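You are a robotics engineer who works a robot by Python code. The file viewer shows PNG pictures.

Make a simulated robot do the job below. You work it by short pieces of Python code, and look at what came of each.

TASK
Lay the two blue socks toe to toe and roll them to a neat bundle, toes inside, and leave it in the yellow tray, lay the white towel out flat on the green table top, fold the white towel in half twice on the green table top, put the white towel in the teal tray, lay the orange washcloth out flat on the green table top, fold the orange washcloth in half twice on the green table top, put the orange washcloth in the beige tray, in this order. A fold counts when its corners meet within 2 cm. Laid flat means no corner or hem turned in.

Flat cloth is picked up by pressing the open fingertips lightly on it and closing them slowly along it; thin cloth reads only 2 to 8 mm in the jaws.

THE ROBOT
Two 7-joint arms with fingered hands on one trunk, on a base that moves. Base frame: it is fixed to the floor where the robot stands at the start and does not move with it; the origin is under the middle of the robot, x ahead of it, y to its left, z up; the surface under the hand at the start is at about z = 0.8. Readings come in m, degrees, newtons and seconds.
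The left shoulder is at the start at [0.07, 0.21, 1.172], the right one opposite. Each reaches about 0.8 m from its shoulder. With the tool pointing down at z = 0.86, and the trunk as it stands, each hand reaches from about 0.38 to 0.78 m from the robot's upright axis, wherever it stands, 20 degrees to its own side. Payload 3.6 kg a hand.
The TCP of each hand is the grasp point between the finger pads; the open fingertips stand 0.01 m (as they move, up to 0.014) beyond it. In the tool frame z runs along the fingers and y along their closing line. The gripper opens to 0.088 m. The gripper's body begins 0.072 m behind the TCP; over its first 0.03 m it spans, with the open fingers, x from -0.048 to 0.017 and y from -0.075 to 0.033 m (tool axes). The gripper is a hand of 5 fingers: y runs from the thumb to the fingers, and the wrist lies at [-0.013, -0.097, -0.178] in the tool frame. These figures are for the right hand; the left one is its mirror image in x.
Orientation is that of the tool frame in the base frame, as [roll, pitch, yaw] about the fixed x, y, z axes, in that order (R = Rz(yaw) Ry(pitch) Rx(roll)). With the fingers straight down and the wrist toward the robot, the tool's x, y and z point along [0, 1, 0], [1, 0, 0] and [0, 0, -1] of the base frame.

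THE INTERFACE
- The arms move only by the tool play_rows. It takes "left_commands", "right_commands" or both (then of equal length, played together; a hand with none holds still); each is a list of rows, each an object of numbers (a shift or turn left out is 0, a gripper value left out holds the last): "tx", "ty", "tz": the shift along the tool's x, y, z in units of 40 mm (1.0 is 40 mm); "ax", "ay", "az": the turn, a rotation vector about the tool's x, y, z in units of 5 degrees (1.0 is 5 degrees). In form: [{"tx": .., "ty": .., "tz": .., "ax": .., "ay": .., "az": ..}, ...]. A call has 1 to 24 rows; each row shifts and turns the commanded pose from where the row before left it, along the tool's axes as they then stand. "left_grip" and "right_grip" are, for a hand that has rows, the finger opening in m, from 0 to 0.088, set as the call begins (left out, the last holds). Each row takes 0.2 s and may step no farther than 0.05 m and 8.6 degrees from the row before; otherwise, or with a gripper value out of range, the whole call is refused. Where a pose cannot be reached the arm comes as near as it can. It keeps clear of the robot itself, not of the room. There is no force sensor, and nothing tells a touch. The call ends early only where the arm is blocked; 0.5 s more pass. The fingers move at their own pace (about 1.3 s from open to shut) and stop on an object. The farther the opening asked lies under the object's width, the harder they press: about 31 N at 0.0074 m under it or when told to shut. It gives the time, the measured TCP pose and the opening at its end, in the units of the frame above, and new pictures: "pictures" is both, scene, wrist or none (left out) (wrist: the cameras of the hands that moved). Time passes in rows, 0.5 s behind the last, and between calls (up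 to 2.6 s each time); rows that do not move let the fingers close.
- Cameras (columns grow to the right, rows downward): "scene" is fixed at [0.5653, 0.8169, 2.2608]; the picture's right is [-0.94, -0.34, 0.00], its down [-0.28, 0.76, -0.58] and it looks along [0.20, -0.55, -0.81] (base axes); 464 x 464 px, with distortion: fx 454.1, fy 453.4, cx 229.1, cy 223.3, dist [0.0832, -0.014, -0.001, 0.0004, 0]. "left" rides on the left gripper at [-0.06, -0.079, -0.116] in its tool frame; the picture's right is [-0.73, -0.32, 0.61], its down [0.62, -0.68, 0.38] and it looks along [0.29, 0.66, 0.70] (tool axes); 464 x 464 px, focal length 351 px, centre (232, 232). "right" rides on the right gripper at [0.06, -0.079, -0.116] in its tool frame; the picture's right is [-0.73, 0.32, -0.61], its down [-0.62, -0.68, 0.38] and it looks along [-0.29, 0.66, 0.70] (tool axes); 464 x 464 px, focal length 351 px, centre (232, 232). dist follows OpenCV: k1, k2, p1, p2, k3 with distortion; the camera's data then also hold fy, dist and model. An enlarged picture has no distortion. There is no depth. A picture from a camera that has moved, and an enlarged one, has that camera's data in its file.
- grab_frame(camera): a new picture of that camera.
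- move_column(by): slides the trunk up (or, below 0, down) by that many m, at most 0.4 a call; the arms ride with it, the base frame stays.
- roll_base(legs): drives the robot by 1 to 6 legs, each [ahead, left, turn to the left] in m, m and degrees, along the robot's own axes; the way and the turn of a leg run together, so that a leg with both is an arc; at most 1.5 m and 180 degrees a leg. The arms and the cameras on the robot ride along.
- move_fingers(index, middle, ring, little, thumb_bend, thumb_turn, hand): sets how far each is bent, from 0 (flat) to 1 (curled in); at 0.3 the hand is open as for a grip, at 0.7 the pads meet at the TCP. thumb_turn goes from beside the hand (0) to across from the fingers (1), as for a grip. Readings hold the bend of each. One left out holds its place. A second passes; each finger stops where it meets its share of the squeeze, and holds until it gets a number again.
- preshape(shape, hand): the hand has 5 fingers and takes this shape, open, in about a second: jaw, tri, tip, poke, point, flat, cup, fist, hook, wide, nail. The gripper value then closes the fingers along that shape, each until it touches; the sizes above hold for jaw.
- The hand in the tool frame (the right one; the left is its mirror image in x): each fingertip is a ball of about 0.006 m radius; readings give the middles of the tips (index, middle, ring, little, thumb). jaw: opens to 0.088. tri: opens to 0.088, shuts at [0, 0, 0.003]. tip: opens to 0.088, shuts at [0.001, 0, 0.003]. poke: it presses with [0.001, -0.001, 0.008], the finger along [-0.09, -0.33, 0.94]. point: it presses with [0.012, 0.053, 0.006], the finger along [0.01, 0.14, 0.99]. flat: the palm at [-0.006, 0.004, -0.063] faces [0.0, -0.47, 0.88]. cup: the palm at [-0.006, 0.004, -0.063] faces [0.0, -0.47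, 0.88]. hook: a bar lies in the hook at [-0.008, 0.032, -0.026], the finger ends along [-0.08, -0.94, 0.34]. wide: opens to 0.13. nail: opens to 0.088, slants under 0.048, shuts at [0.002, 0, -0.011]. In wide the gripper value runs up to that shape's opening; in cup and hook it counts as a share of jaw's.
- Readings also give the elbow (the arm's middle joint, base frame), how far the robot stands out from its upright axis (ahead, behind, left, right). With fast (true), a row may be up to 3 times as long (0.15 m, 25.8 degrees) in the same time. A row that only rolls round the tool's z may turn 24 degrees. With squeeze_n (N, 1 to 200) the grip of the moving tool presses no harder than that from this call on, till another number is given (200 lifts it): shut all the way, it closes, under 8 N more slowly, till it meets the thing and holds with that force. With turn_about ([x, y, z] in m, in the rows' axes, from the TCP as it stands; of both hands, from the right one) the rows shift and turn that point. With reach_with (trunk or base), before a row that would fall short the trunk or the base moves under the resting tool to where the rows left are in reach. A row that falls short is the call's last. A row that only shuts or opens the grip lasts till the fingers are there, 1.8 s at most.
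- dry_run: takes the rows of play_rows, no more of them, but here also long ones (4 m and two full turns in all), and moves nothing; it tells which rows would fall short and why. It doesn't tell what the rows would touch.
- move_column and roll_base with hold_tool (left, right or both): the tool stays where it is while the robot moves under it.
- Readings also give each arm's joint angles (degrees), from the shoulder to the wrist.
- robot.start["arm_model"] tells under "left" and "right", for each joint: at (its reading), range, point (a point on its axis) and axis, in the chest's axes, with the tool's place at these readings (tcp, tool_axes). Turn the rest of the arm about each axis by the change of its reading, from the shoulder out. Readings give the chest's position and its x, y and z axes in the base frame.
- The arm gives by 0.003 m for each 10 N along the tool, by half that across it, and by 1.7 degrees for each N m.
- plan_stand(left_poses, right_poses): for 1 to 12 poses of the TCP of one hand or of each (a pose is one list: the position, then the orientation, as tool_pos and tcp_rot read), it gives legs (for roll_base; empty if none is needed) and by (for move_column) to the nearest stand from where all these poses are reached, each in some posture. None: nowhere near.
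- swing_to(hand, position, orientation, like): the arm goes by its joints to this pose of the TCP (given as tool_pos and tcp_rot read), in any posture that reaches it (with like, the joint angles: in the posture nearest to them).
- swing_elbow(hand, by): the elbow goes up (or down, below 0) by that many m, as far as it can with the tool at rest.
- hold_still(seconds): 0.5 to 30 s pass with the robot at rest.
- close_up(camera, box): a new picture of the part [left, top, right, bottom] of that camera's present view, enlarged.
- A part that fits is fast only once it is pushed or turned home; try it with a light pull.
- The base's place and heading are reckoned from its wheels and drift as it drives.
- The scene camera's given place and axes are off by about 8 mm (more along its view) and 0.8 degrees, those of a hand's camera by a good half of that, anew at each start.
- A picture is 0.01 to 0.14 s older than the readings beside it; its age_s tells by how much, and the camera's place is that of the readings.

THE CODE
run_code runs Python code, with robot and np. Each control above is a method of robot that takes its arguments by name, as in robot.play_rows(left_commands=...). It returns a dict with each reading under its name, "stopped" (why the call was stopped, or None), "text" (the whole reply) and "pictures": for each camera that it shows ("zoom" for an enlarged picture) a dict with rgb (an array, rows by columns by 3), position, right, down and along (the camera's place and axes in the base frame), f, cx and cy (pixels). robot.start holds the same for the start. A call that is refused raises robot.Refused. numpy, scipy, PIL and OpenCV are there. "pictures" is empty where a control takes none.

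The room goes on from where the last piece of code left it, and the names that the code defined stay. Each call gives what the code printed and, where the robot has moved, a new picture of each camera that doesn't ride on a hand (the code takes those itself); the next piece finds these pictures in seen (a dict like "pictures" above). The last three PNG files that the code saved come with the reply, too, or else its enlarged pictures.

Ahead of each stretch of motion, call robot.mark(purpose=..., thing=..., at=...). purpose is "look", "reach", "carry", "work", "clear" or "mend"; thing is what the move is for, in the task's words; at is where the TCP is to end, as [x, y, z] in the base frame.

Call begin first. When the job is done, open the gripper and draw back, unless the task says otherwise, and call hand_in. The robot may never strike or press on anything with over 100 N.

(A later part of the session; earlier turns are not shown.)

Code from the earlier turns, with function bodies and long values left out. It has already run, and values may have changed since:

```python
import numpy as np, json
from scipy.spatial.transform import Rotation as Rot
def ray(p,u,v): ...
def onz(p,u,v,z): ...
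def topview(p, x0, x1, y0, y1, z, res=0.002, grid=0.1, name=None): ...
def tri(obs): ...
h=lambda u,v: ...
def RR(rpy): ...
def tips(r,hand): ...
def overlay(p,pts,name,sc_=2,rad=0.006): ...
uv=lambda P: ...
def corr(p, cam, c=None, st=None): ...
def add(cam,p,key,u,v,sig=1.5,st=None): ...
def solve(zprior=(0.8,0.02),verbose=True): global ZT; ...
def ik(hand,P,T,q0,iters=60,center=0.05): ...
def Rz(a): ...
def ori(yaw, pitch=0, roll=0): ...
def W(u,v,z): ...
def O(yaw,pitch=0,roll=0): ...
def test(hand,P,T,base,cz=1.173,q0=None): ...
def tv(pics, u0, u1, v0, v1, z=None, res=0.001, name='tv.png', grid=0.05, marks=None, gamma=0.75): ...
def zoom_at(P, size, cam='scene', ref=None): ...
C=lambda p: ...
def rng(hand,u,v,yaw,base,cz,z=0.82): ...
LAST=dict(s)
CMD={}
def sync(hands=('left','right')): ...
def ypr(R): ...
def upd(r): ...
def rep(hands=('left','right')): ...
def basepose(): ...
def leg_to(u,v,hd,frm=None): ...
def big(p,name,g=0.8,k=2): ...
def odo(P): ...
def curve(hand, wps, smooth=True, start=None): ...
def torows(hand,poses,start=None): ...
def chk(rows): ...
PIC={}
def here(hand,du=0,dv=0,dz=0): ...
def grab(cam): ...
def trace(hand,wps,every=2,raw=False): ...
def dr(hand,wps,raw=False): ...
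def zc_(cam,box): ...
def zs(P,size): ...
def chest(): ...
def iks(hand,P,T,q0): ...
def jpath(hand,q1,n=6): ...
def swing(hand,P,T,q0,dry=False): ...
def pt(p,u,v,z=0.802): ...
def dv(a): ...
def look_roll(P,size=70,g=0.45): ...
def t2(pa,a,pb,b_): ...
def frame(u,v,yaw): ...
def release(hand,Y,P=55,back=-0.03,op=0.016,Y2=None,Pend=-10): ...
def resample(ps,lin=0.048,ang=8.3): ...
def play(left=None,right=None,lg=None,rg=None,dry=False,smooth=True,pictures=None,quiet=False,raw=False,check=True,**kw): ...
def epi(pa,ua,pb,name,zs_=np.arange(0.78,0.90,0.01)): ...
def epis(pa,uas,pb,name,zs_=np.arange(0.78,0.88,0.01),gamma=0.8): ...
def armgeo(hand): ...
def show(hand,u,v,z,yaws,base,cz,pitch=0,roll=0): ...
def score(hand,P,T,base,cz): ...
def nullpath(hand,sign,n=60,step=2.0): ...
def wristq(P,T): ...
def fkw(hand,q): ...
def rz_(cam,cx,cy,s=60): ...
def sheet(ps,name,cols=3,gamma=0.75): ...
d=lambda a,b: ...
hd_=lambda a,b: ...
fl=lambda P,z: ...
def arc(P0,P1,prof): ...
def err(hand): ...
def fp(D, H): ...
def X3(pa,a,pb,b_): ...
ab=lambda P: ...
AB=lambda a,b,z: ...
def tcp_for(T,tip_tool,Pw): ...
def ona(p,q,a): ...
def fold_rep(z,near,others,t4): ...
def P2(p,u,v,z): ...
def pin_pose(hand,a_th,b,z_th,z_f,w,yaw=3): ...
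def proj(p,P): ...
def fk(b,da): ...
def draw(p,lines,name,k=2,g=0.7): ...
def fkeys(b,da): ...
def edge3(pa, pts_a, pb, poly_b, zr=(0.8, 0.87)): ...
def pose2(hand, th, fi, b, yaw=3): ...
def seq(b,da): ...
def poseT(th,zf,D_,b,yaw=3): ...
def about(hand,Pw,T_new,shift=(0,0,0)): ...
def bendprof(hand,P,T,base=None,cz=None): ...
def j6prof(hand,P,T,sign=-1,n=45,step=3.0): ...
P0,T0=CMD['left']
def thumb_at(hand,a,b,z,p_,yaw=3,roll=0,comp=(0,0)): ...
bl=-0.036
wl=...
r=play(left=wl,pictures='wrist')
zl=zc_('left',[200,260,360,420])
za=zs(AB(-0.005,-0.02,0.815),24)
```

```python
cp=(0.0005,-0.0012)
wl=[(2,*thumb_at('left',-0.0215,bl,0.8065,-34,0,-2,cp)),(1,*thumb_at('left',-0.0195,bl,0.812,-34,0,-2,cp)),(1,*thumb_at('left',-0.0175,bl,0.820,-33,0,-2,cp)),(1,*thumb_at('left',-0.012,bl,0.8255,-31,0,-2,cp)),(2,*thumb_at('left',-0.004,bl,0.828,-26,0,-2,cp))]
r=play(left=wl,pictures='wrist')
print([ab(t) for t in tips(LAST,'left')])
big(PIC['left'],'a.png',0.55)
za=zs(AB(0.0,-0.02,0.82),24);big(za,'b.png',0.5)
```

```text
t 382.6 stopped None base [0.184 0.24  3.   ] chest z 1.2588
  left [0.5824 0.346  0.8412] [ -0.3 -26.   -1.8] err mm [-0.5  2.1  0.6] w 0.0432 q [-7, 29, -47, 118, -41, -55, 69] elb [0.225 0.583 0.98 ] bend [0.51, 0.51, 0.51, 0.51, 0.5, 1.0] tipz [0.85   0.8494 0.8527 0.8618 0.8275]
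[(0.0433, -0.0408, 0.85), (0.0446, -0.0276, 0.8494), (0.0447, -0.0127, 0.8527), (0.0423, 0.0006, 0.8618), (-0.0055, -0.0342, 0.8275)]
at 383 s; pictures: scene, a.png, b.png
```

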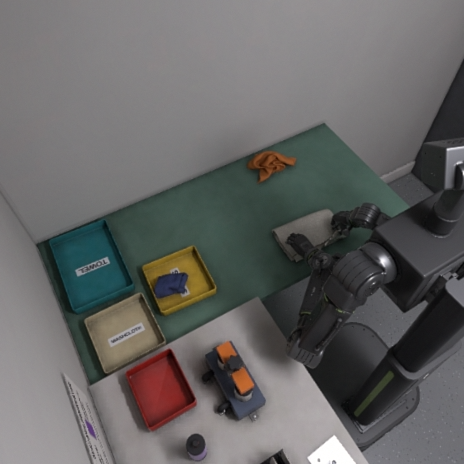

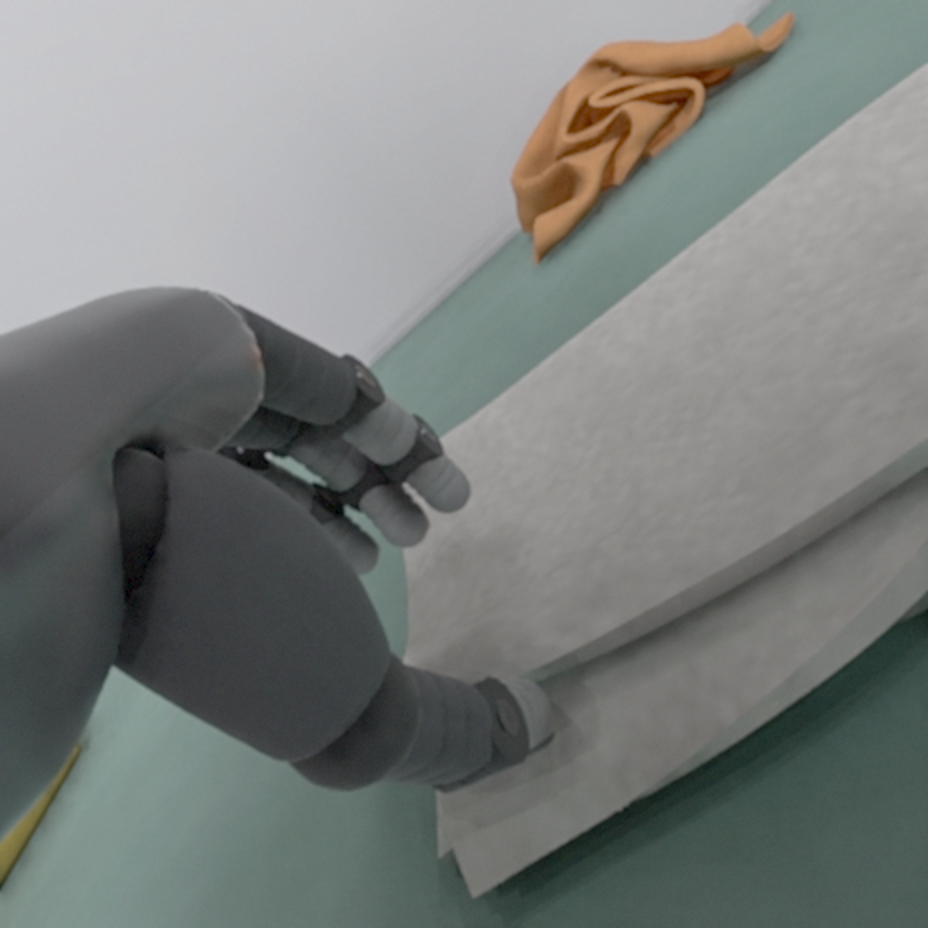

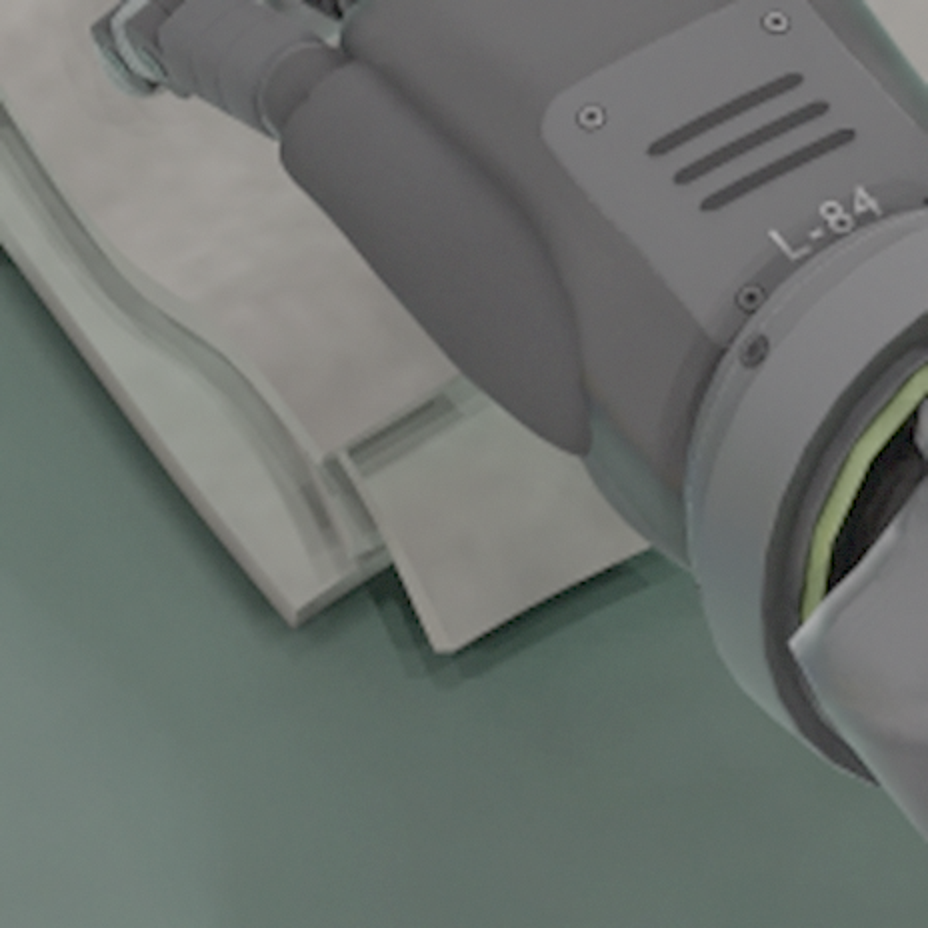

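```python
P_,T_=CMD['right']
wl=[(2,*thumb_at('left',-0.02,bl,0.834,-26,0,-2)),(3,*thumb_at('left',-0.038,bl,0.826,-28,0,-2)),(3,*thumb_at('left',-0.036,bl,0.812,-30,0,-2)),(4,*thumb_at('left',-0.034,bl,0.812,-30,0,-2))]
wr=[(6,P_+W(0.002,0,0.002),T_),(6,P_+W(0.024,0.002,0.048),O(5,-8,3))]
r=play(left=wl,right=wr,rg=0,pictures='wrist')
for hd in('left','right'): print(hd,[ab(t) for t in tips(LAST,hd)])
big(PIC['left'],'a.png',0.55);big(PIC['right'],'b.png',0.55)
zt=zs(AB(0.05,-0.10,0.82),100);big(zt,'z.png',0.6)
```

```text
t 385.6 stopped None base [0.184 0.24  3.   ] chest z 1.2587
  left [0.5519 0.3443 0.8273] [ -0.4 -30.1  -2.2] err mm [-1.1  1.4 -0. ] w 0.0427 q [-14, 29, -48, 116, -56, -50, 78] elb [0.191 0.578 0.98 ] bend [0.51, 0.51, 0.51, 0.51, 0.5, 1.0] tipz [0.838  0.8373 0.8404 0.8492 0.8119]
  right [0.5955 0.1749 0.8796] [ 5.1 -8.3  2.9] err mm [1.7 1.2 0.4] w 0.0043 q [-10, 12, -28, 127, -14, -72, 30] elb [ 0.246 -0.015  0.957] bend [0.66, 0.67, 0.71, 0.71, 0.69, 1.0] tipz [0.8772 0.8771 0.8787 0.8884 0.8774]
left [(0.0121, -0.0407, 0.838), (0.0135, -0.0275, 0.8373), (0.0133, -0.0125, 0.8404), (0.0102, 0.0008, 0.8492), (-0.035, -0.0344, 0.8119)]
right [(0.0311, -0.2018, 0.8772), (0.0316, -0.2152, 0.8771), (0.0266, -0.2288, 0.8787), (0.0258, -0.2425, 0.8884), (0.0178, -0.206, 0.8774)]
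at 386 s; pictures: scene, a.png, b.png, z.png
```

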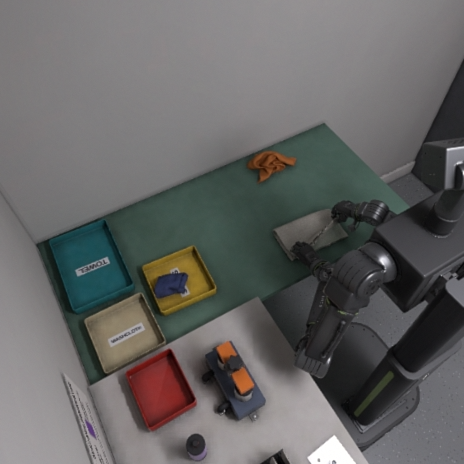

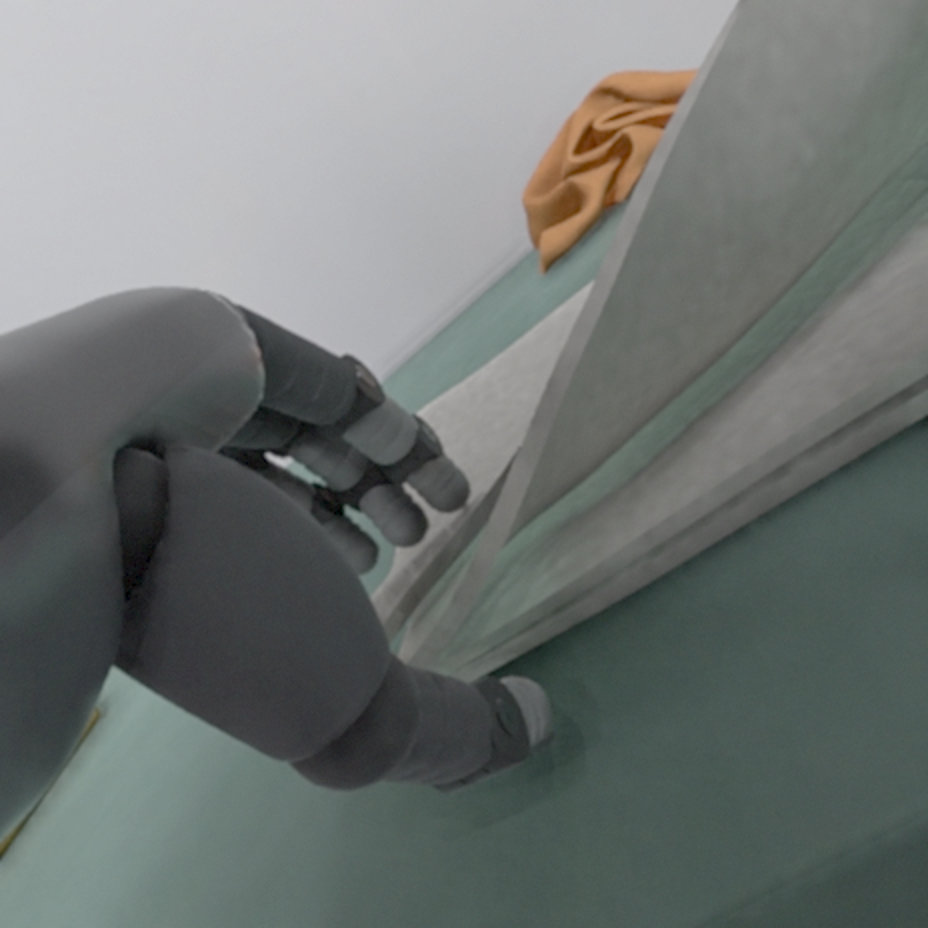

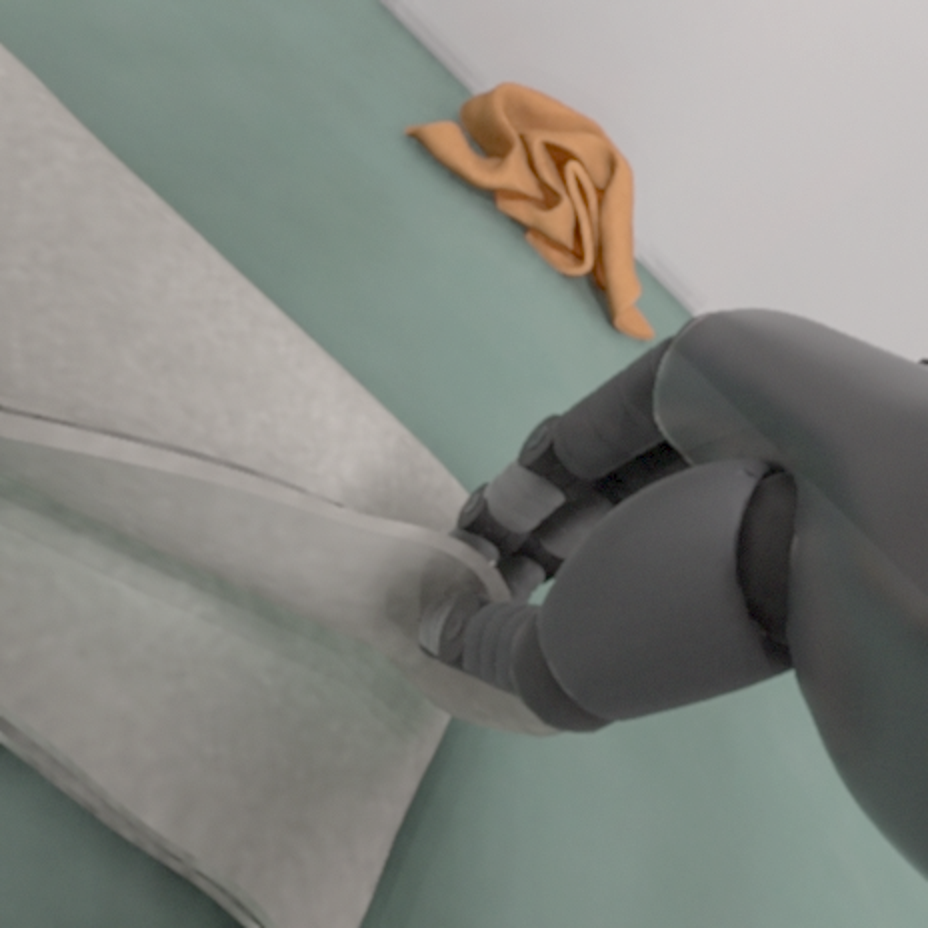

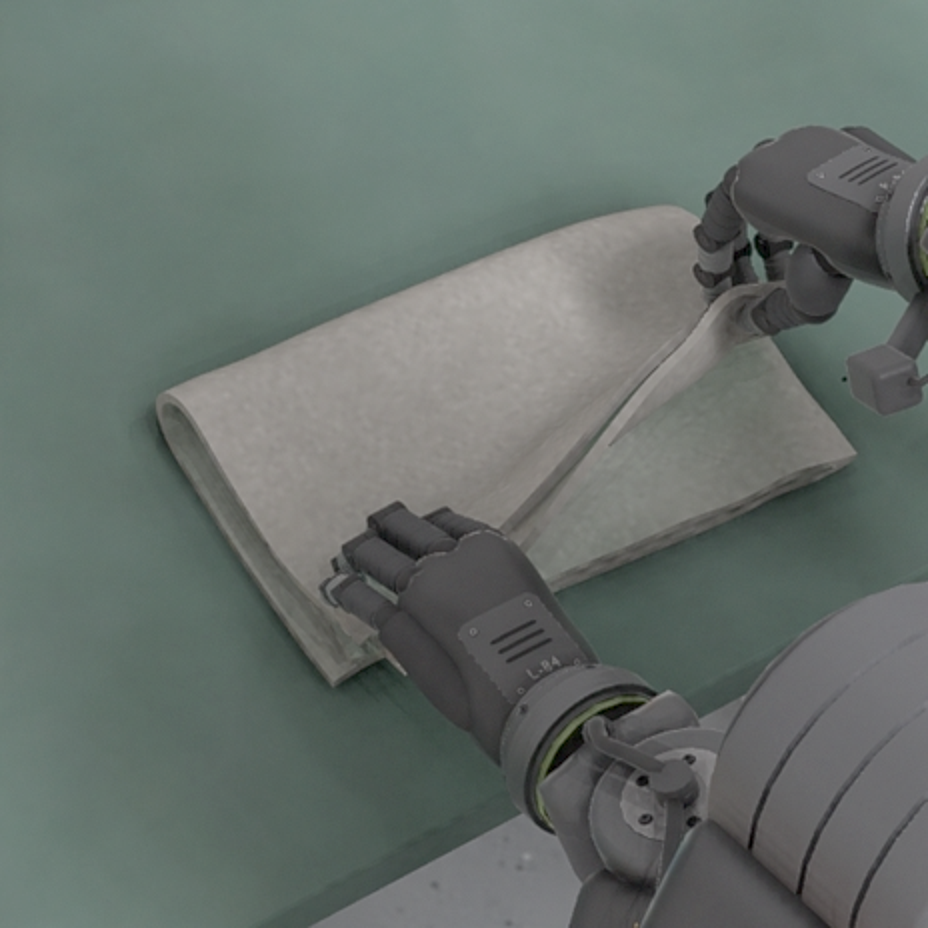

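```python
p=PIC['left']
inner=[(405,675),(460,625),(530,540),(570,485),(620,425),(680,345)]
print([(ab(X),round(e,1)) for X,e in edge3(p,[(450,625),(490,550),(530,460),(570,350),(630,215)],zt,inner,zr=(0.80,0.89))])
za=zs(AB(0.0,-0.02,0.82),24);big(za,'b.png',0.5)
zl=zc_('left',[170,215,310,355]);big(zl,'a.png',0.55)
for z in(0.815,0.82,0.825,0.83):print(z,ab(P2(p,450,625,z)),ab(P2(p,490,550,z)),ab(P2(p,425,590,z)),ab(P2(zt,405,675,z)))
print(ab(P2(p,560,600,0.81)),ab(P2(p,560,640,0.802)))
```

```text
[((-0.0166, -0.0304, 0.8266), np.float64(0.1)), ((-0.0145, -0.0468, 0.8332), np.float64(0.2)), ((-0.0106, -0.064, 0.8412), np.float64(0.0)), ((-0.0065, -0.083, 0.8518), np.float64(0.2)), ((0.0005, -0.1069, 0.8624), np.float64(0.1))]
0.815 (0.0063, -0.0202, 0.815) (0.0265, -0.0343, 0.815) (0.0323, -0.0111, 0.815) (-0.0152, -0.0187, 0.815)
0.82 (-0.0036, -0.0246, 0.82) (0.0153, -0.0377, 0.82) (0.0206, -0.0161, 0.82) (-0.0173, -0.0164, 0.82)
0.825 (-0.0134, -0.029, 0.825) (0.004, -0.0412, 0.825) (0.0089, -0.0211, 0.825) (-0.0194, -0.0141, 0.825)
0.83 (-0.0233, -0.0334, 0.83) (-0.0072, -0.0446, 0.83) (-0.0027, -0.0262, 0.83) (-0.0214, -0.0118, 0.83)
(-0.0059, -0.0476, 0.81) (-0.0061, -0.0412, 0.802)
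at 386 s; pictures: b.png, a.png
```

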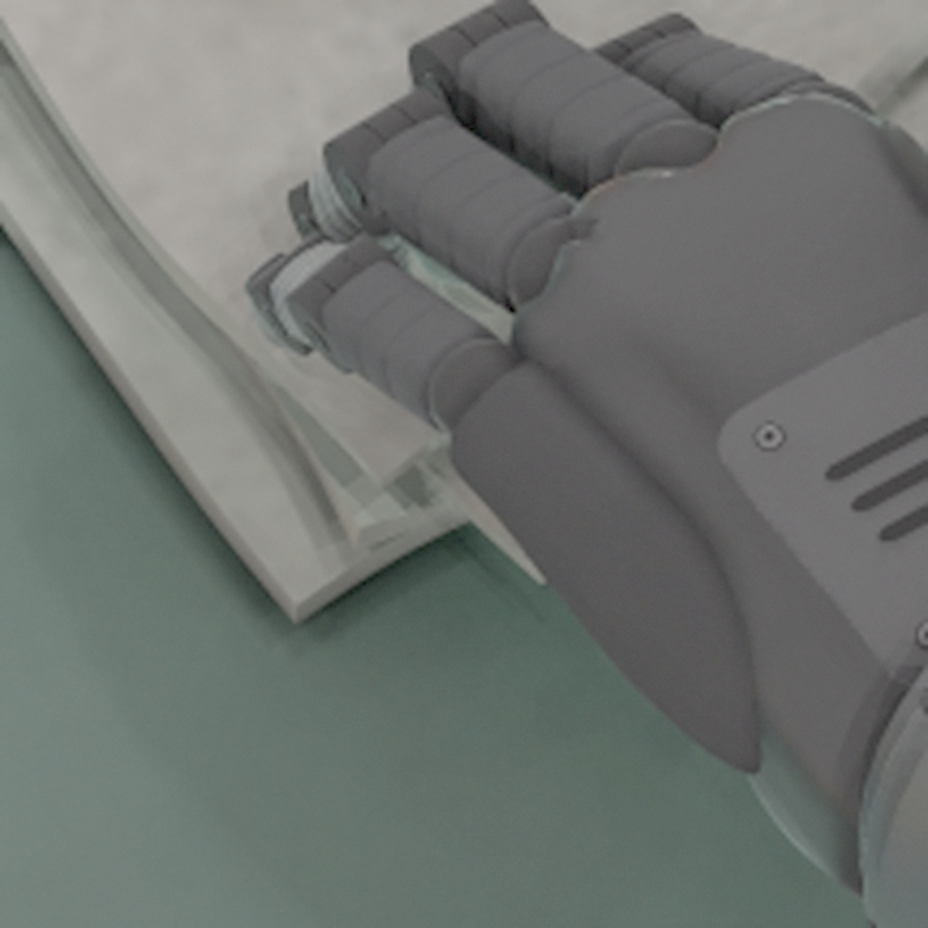

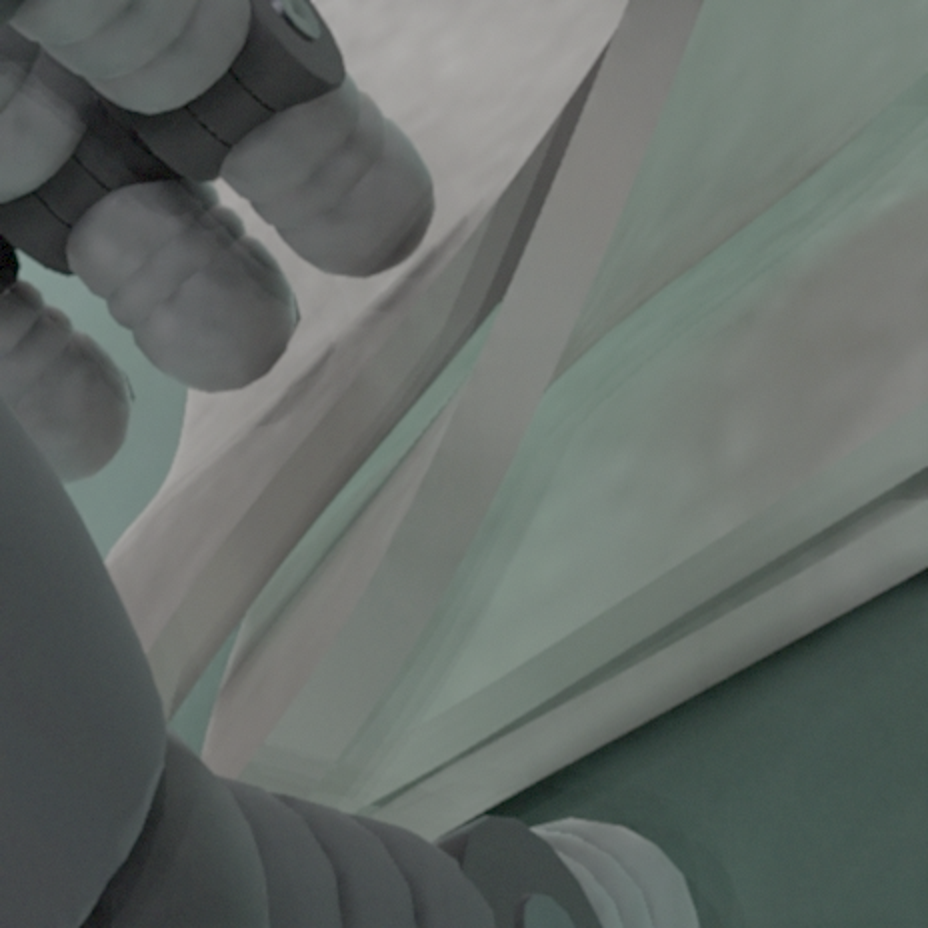

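```python
bl=-0.042
wl=[(2,*thumb_at('left',-0.024,bl,0.818,-30,0,-2)),(2,*thumb_at('left',-0.009,bl,0.8195,-29,0,-3)),(2,*thumb_at('left',-0.003,bl,0.826,-19,-1,-5)),(4,*thumb_at('left',-0.005,bl,0.840,8,-4,-9))]
r=play(left=wl,pictures='wrist')
for hd in('left','right'): print(hd,[ab(t) for t in tips(LAST,hd)])
big(PIC['left'],'a.png',0.55)
zt=zs(AB(0.02,-0.04,0.82),40);big(zt,'z.png',0.55)
```

```text
t 388.4 stopped None base [0.184 0.24  3.   ] chest z 1.2588
  left [0.5864 0.3375 0.8379] [-4.3  7.8 -9. ] err mm [-0.4  1.8 -0.1] w 0.0427 q [12, 30, -46, 116, 16, -74, 48] elb [0.319 0.597 0.994] bend [0.51, 0.51, 0.51, 0.51, 0.5, 1.0] tipz [0.8319 0.8293 0.8305 0.8381 0.8398]
left [(0.0468, -0.0526, 0.8319), (0.0488, -0.0397, 0.8293), (0.0522, -0.0248, 0.8305), (0.0566, -0.0111, 0.8381), (-0.0053, -0.04, 0.8398)]
right [(0.031, -0.2015, 0.8771), (0.0315, -0.2149, 0.877), (0.0265, -0.2285, 0.8786), (0.0257, -0.2422, 0.8883), (0.0177, -0.2057, 0.8773)]
at 388 s; pictures: scene, a.png, z.png
```

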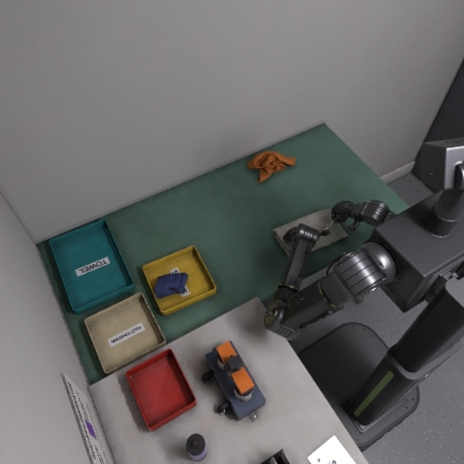

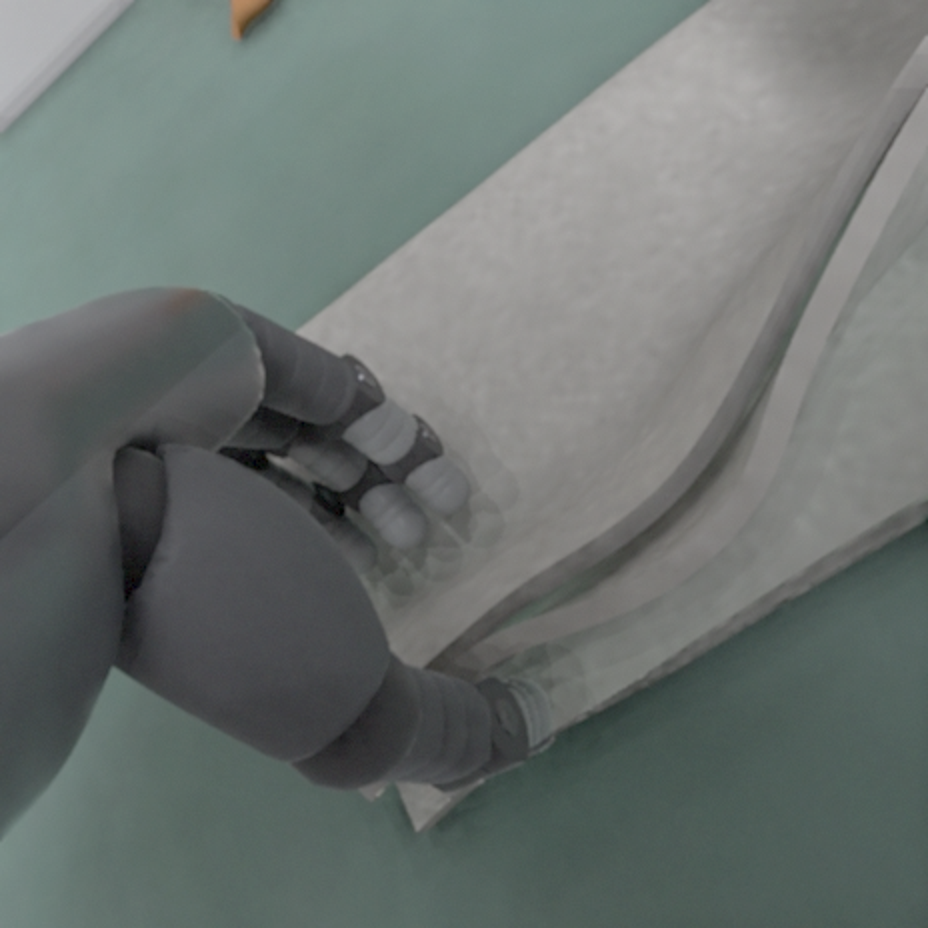

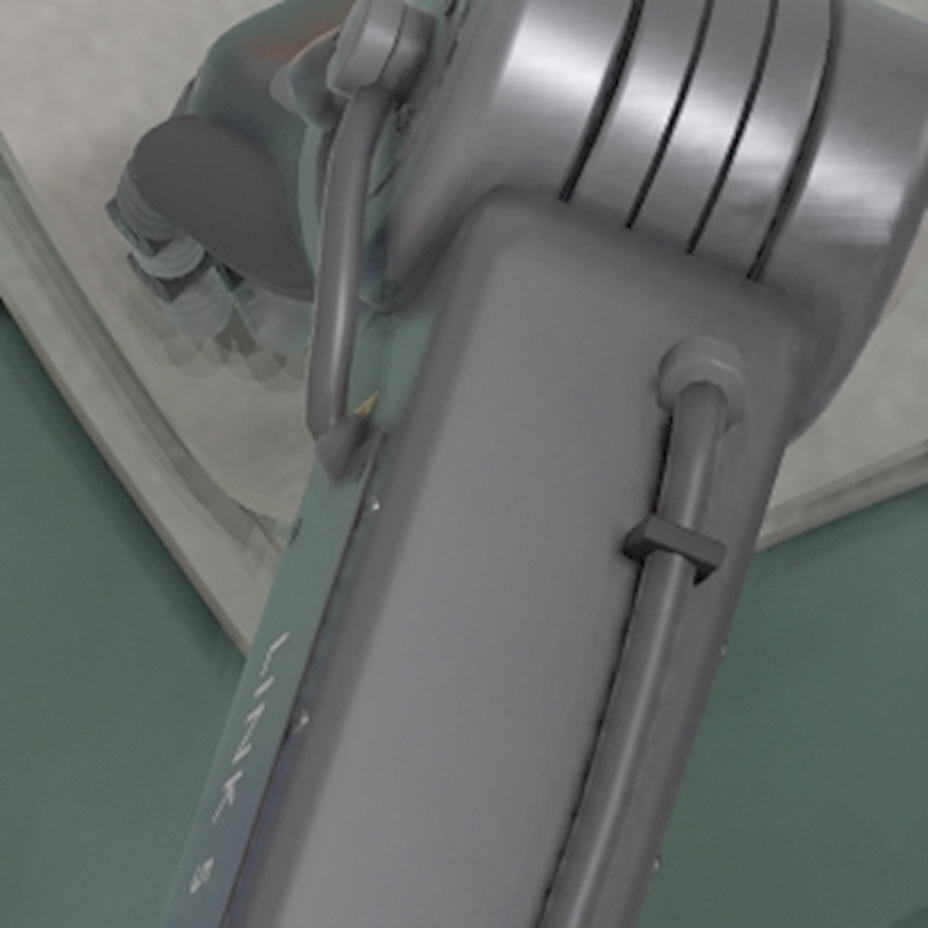

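```python
P_,T_=CMD['left']
r=play(left=[(7,P_+W(0.002,0,-0.002),O(-4,12,-9))],lg=0,squeeze_n=7,pictures='wrist')
print([ab(t) for t in tips(LAST,'left')])
big(PIC['left'],'a.png',0.55)
zl=zc_('left',[170,220,310,360]);big(zl,'b.png',0.55)
```

```text
t 390.4 stopped None base [0.184 0.24  3.   ] chest z 1.2588
  left [0.5866 0.338  0.8354] [-4.  11.7 -8.9] err mm [-2.3  2.3 -0.6] w 0.0 q [15, 30, -46, 114, 20, -77, 47] elb [0.324 0.59  0.998] bend [0.69, 0.7, 0.72, 0.72, 0.7, 1.0] tipz [0.8313 0.8285 0.8308 0.8397 0.8341]
[(0.0232, -0.0494, 0.8313), (0.0252, -0.0356, 0.8285), (0.0246, -0.0199, 0.8308), (0.0288, -0.0066, 0.8397), (0.0078, -0.041, 0.8341)]
at 390 s; pictures: scene, a.png, b.png
```

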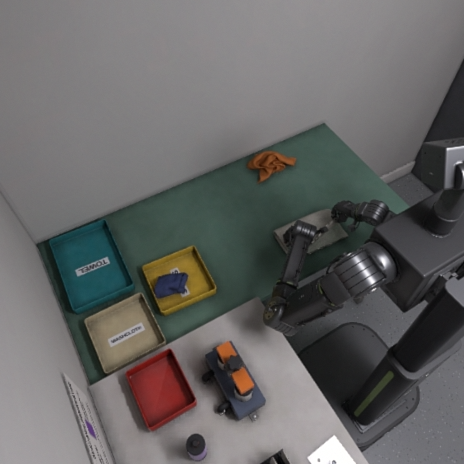

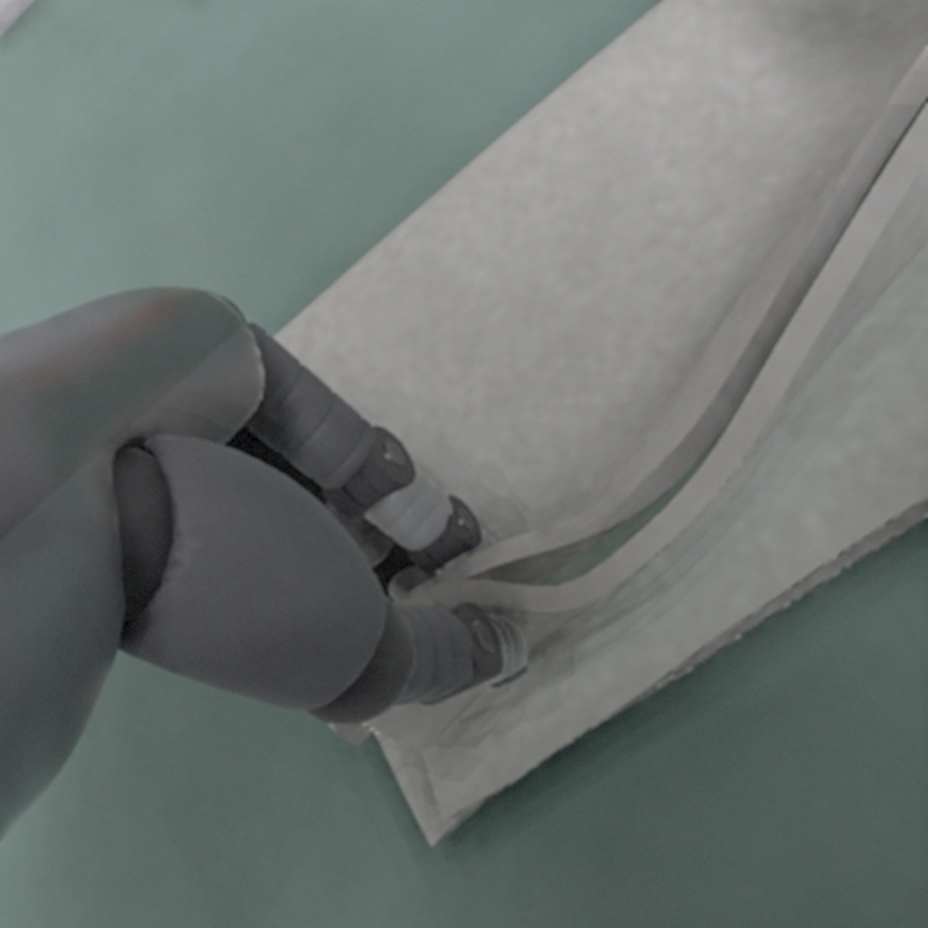

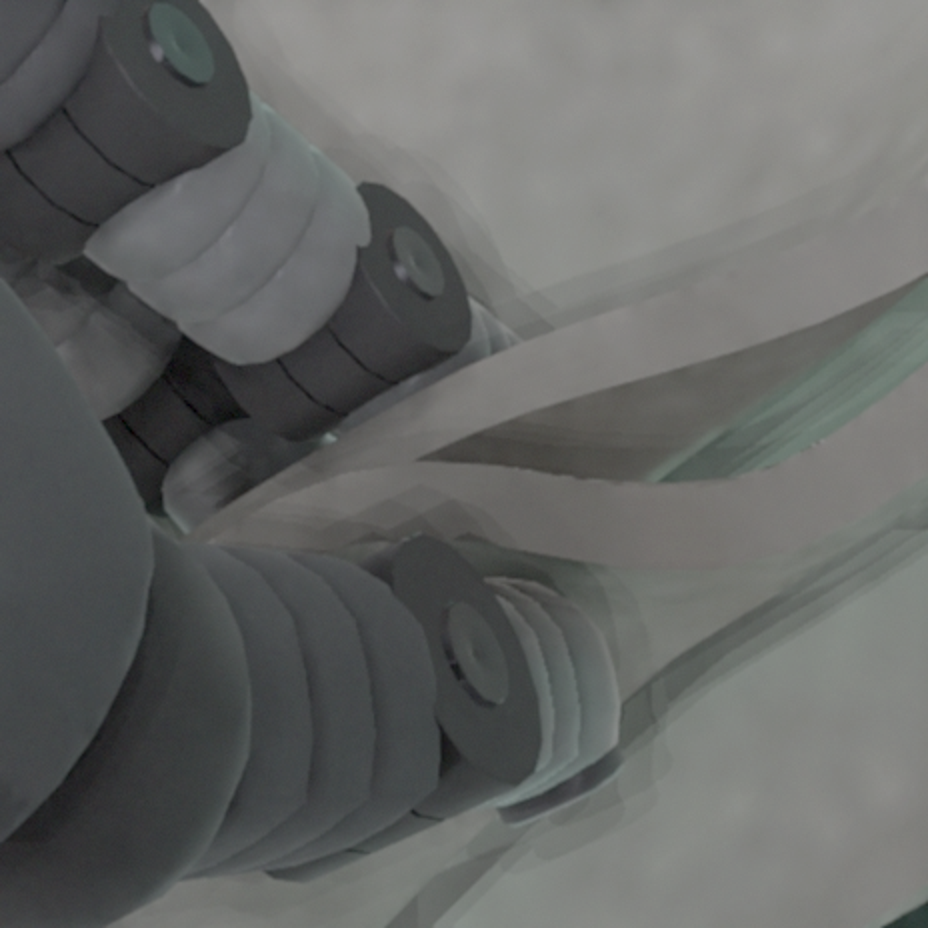

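```python
bl,br=-0.031,-0.206
def OL(p_): return O(1,p_,-2)
def OR(p_): return O(5,p_,2)
wl=[(2,here('left',0,0,0.002),CMD['left'][1]),(4,AB(0.048,-0.035,0.885),O(-1,-10,-5)),(3,AB(0.085,bl,0.92),OL(-30)),(3,AB(0.095,bl,0.975),OL(-52)),(3,AB(0.055,bl,1.025),OL(-72)),(3,AB(0.015,bl,1.055),OL(-82))]
wr=[(2,here('right'),CMD['right'][1]),(4,AB(0.042,br,0.895),OR(-14)),(3,AB(0.075,br,0.922),OR(-30)),(3,AB(0.085,br,0.975),OR(-52)),(3,AB(0.045,br,1.025),OR(-72)),(3,AB(0.008,br,1.055),OR(-82))]
r=play(left=wl,right=wr,lg=0,squeeze_n=14,pictures='wrist')
zt=zs(AB(0.02,-0.12,0.92),140);big(zt,'z.png',0.6)
big(PIC['left'],'a.png',0.55);big(PIC['right'],'b.png',0.55)
```

```text
t 394.6 stopped None base [0.184 0.24  3.   ] chest z 1.2588
  left [0.5758 0.3512 1.0564] [  0.5 -82.   -2. ] err mm [-3.1  1.6  1.4] w 0.0 q [-5, 34, -55, 126, -106, -62, 103] elb [0.23  0.604 0.989] bend [0.66, 0.69, 0.71, 0.72, 0.69, 1.0] tipz [1.061  1.0592 1.0553 1.0568 1.0475]
  right [0.5828 0.1766 1.0547] [  5.2 -82.    2.1] err mm [ 1.4  2.2 -0.3] w 0.0042 q [-18, 23, -41, 126, -119, -48, 111] elb [ 0.201 -0.071  0.976] bend [0.64, 0.66, 0.71, 0.71, 0.69, 1.0] tipz [1.0647 1.0638 1.0575 1.0587 1.0517]
at 395 s; pictures: scene, z.png, a.png, b.png
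```

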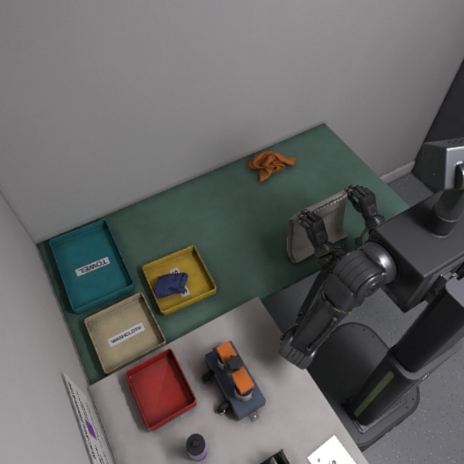

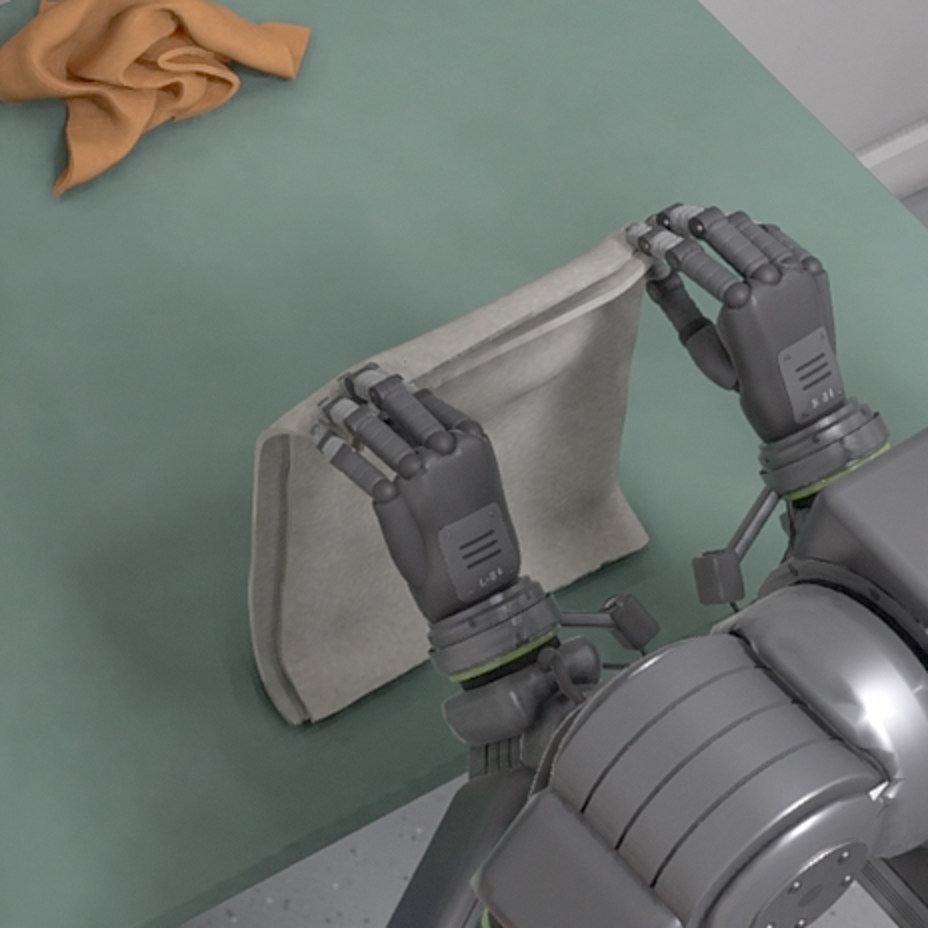

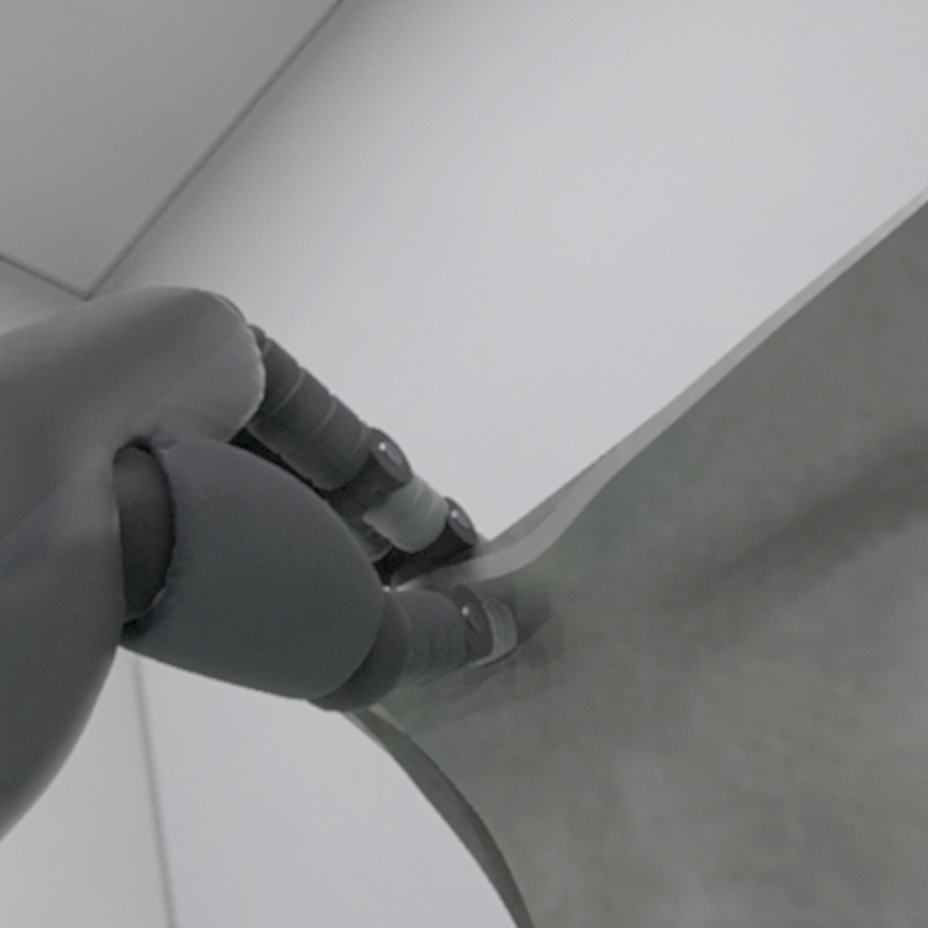

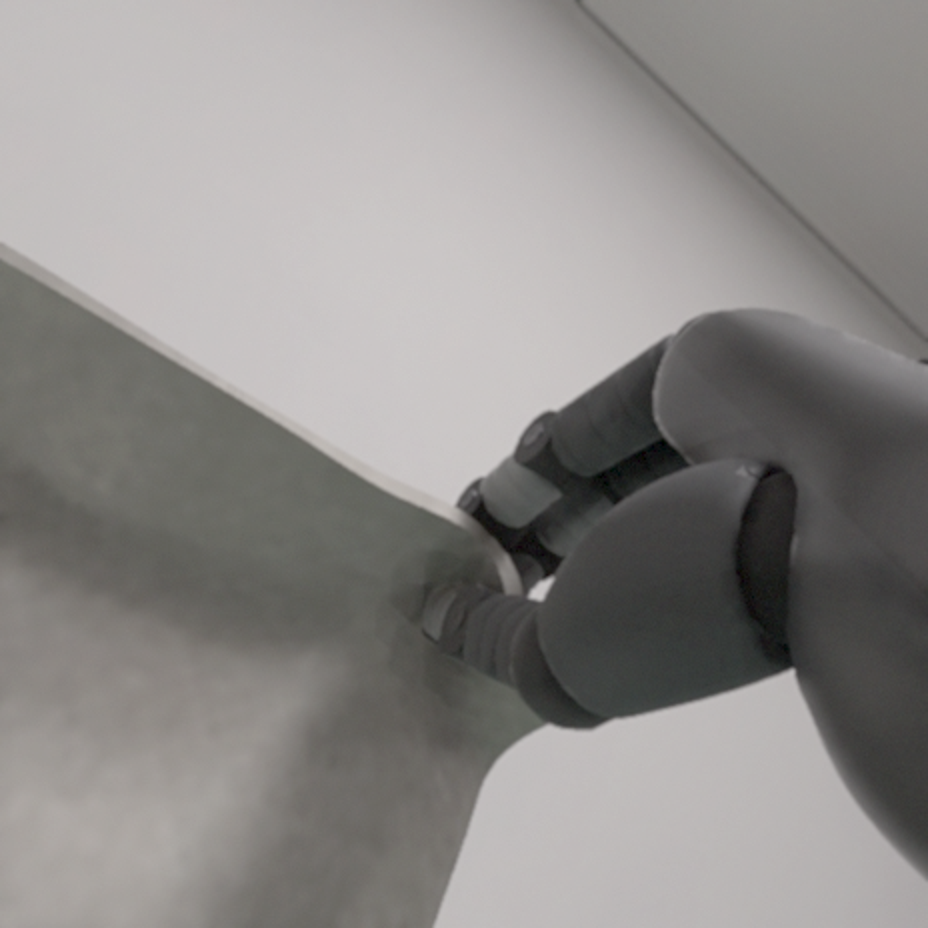

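```python
za=zs(AB(0.01,-0.005,0.81),26);big(za,'a.png',0.5)
zb=zs(AB(0.03,-0.02,1.05),30);big(zb,'b.png',0.5)
print(ab(P2(zt,296,724,0.803)),ab(P2(zt,313,722,0.809)),ab(P2(zt,649,541,0.807)))
```

```text
(-0.0115, 0.0015, 0.803) (-0.0179, -0.0045, 0.809) (-0.0242, -0.2417, 0.807)
at 395 s; pictures: a.png, b.png
```

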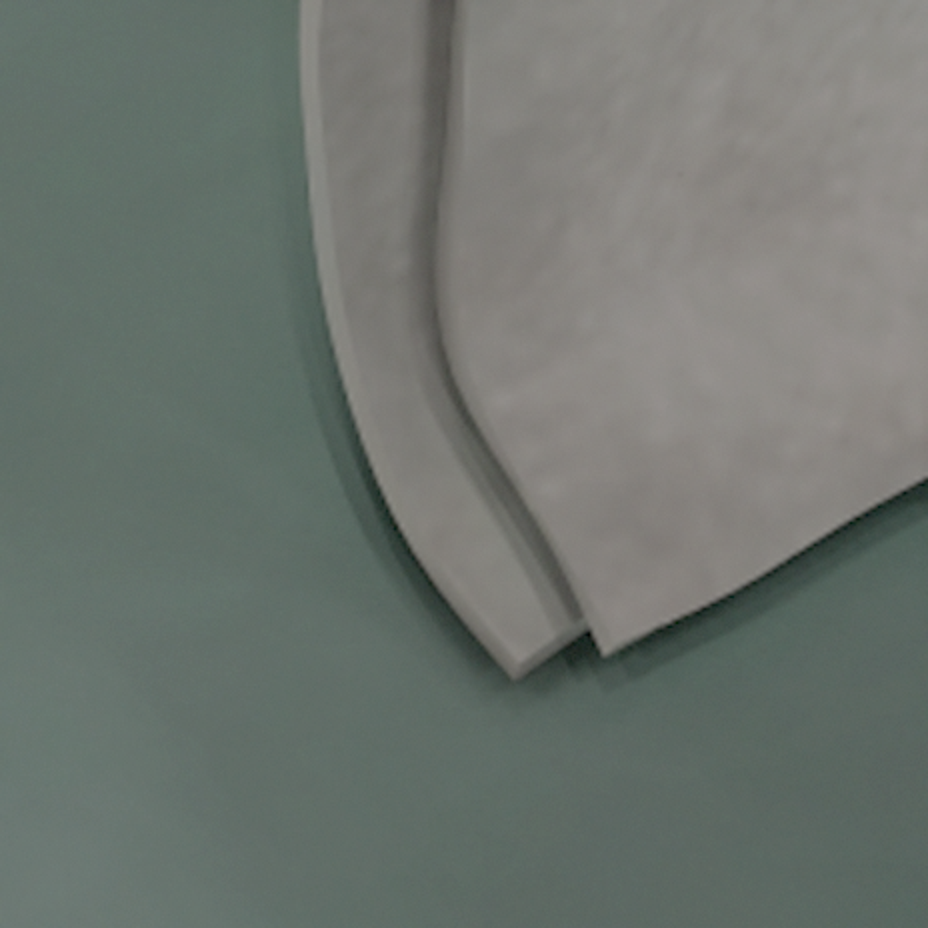

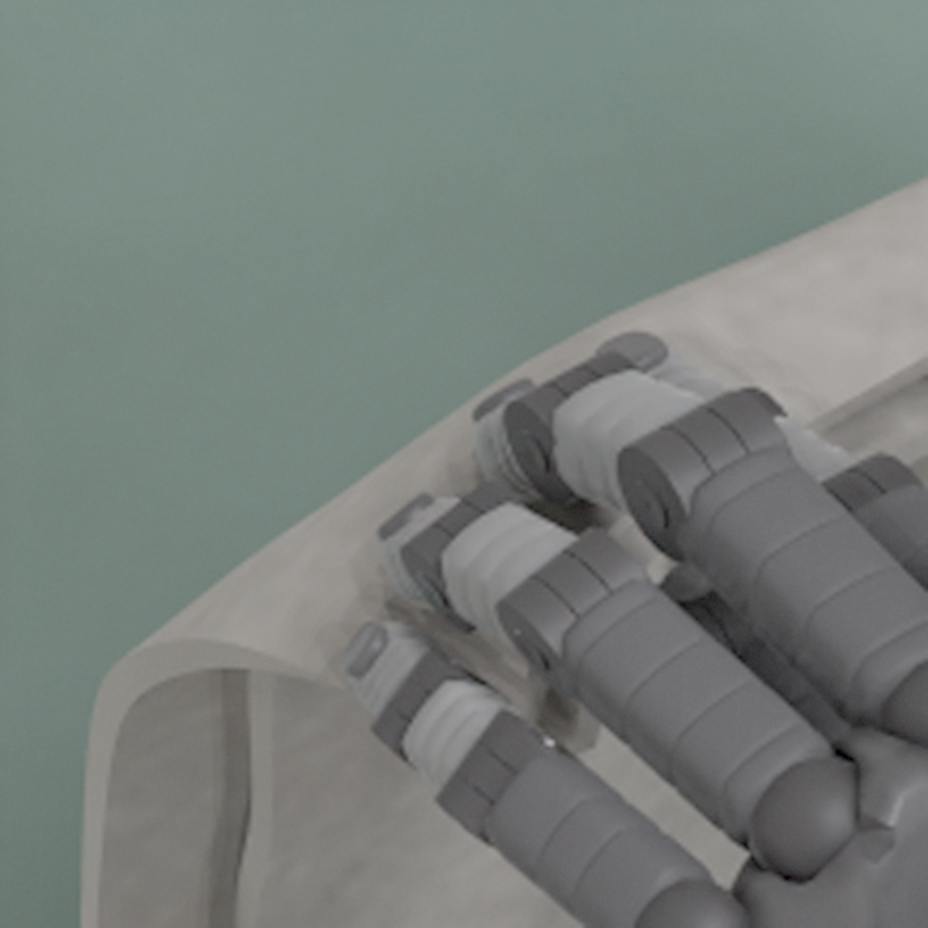

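```python
def lay_keys(b,da,Of): return [(2,AB(0.012+da,b,1.068),Of(-89)),(4,AB(0.10+da,b,1.015),Of(-86)),(4,AB(0.195+da,b,0.94),Of(-72)),(3,AB(0.185+da,b,0.905),Of(-58)),(3,AB(0.125+da,b,0.89),Of(-50)),(3,AB(0.07+da,b,0.872),Of(-48))]
r=play(left=lay_keys(bl,0,OL),right=lay_keys(br,-0.008,OR),pictures='wrist')
zt=zs(AB(0.07,-0.12,0.82),100);big(zt,'z.png',0.6)
big(PIC['left'],'a.png',0.55);big(PIC['right'],'b.png',0.55)
```

```text
t 399.4 stopped None base [0.184 0.24  3.   ] chest z 1.259
  left [0.6326 0.3542 0.8719] [  0.9 -48.1  -2.2] err mm [-1.2  1.6 -0.1] w 0.0 q [-4, 27, -49, 107, -74, -49, 96] elb [0.238 0.574 0.975] bend [0.68, 0.7, 0.71, 0.72, 0.7, 1.0] tipz [0.8725 0.8711 0.8702 0.8775 0.8623]
  right [0.6346 0.1784 0.8706] [  5.2 -48.2   1.8] err mm [-0.7  1.  -1.4] w 0.0042 q [-15, 15, -33, 108, -82, -33, 90] elb [ 0.214 -0.032  0.962] bend [0.65, 0.67, 0.71, 0.71, 0.69, 1.0] tipz [0.876  0.8746 0.8724 0.8792 0.868 ]
at 399 s; pictures: scene, z.png, a.png, b.png
```

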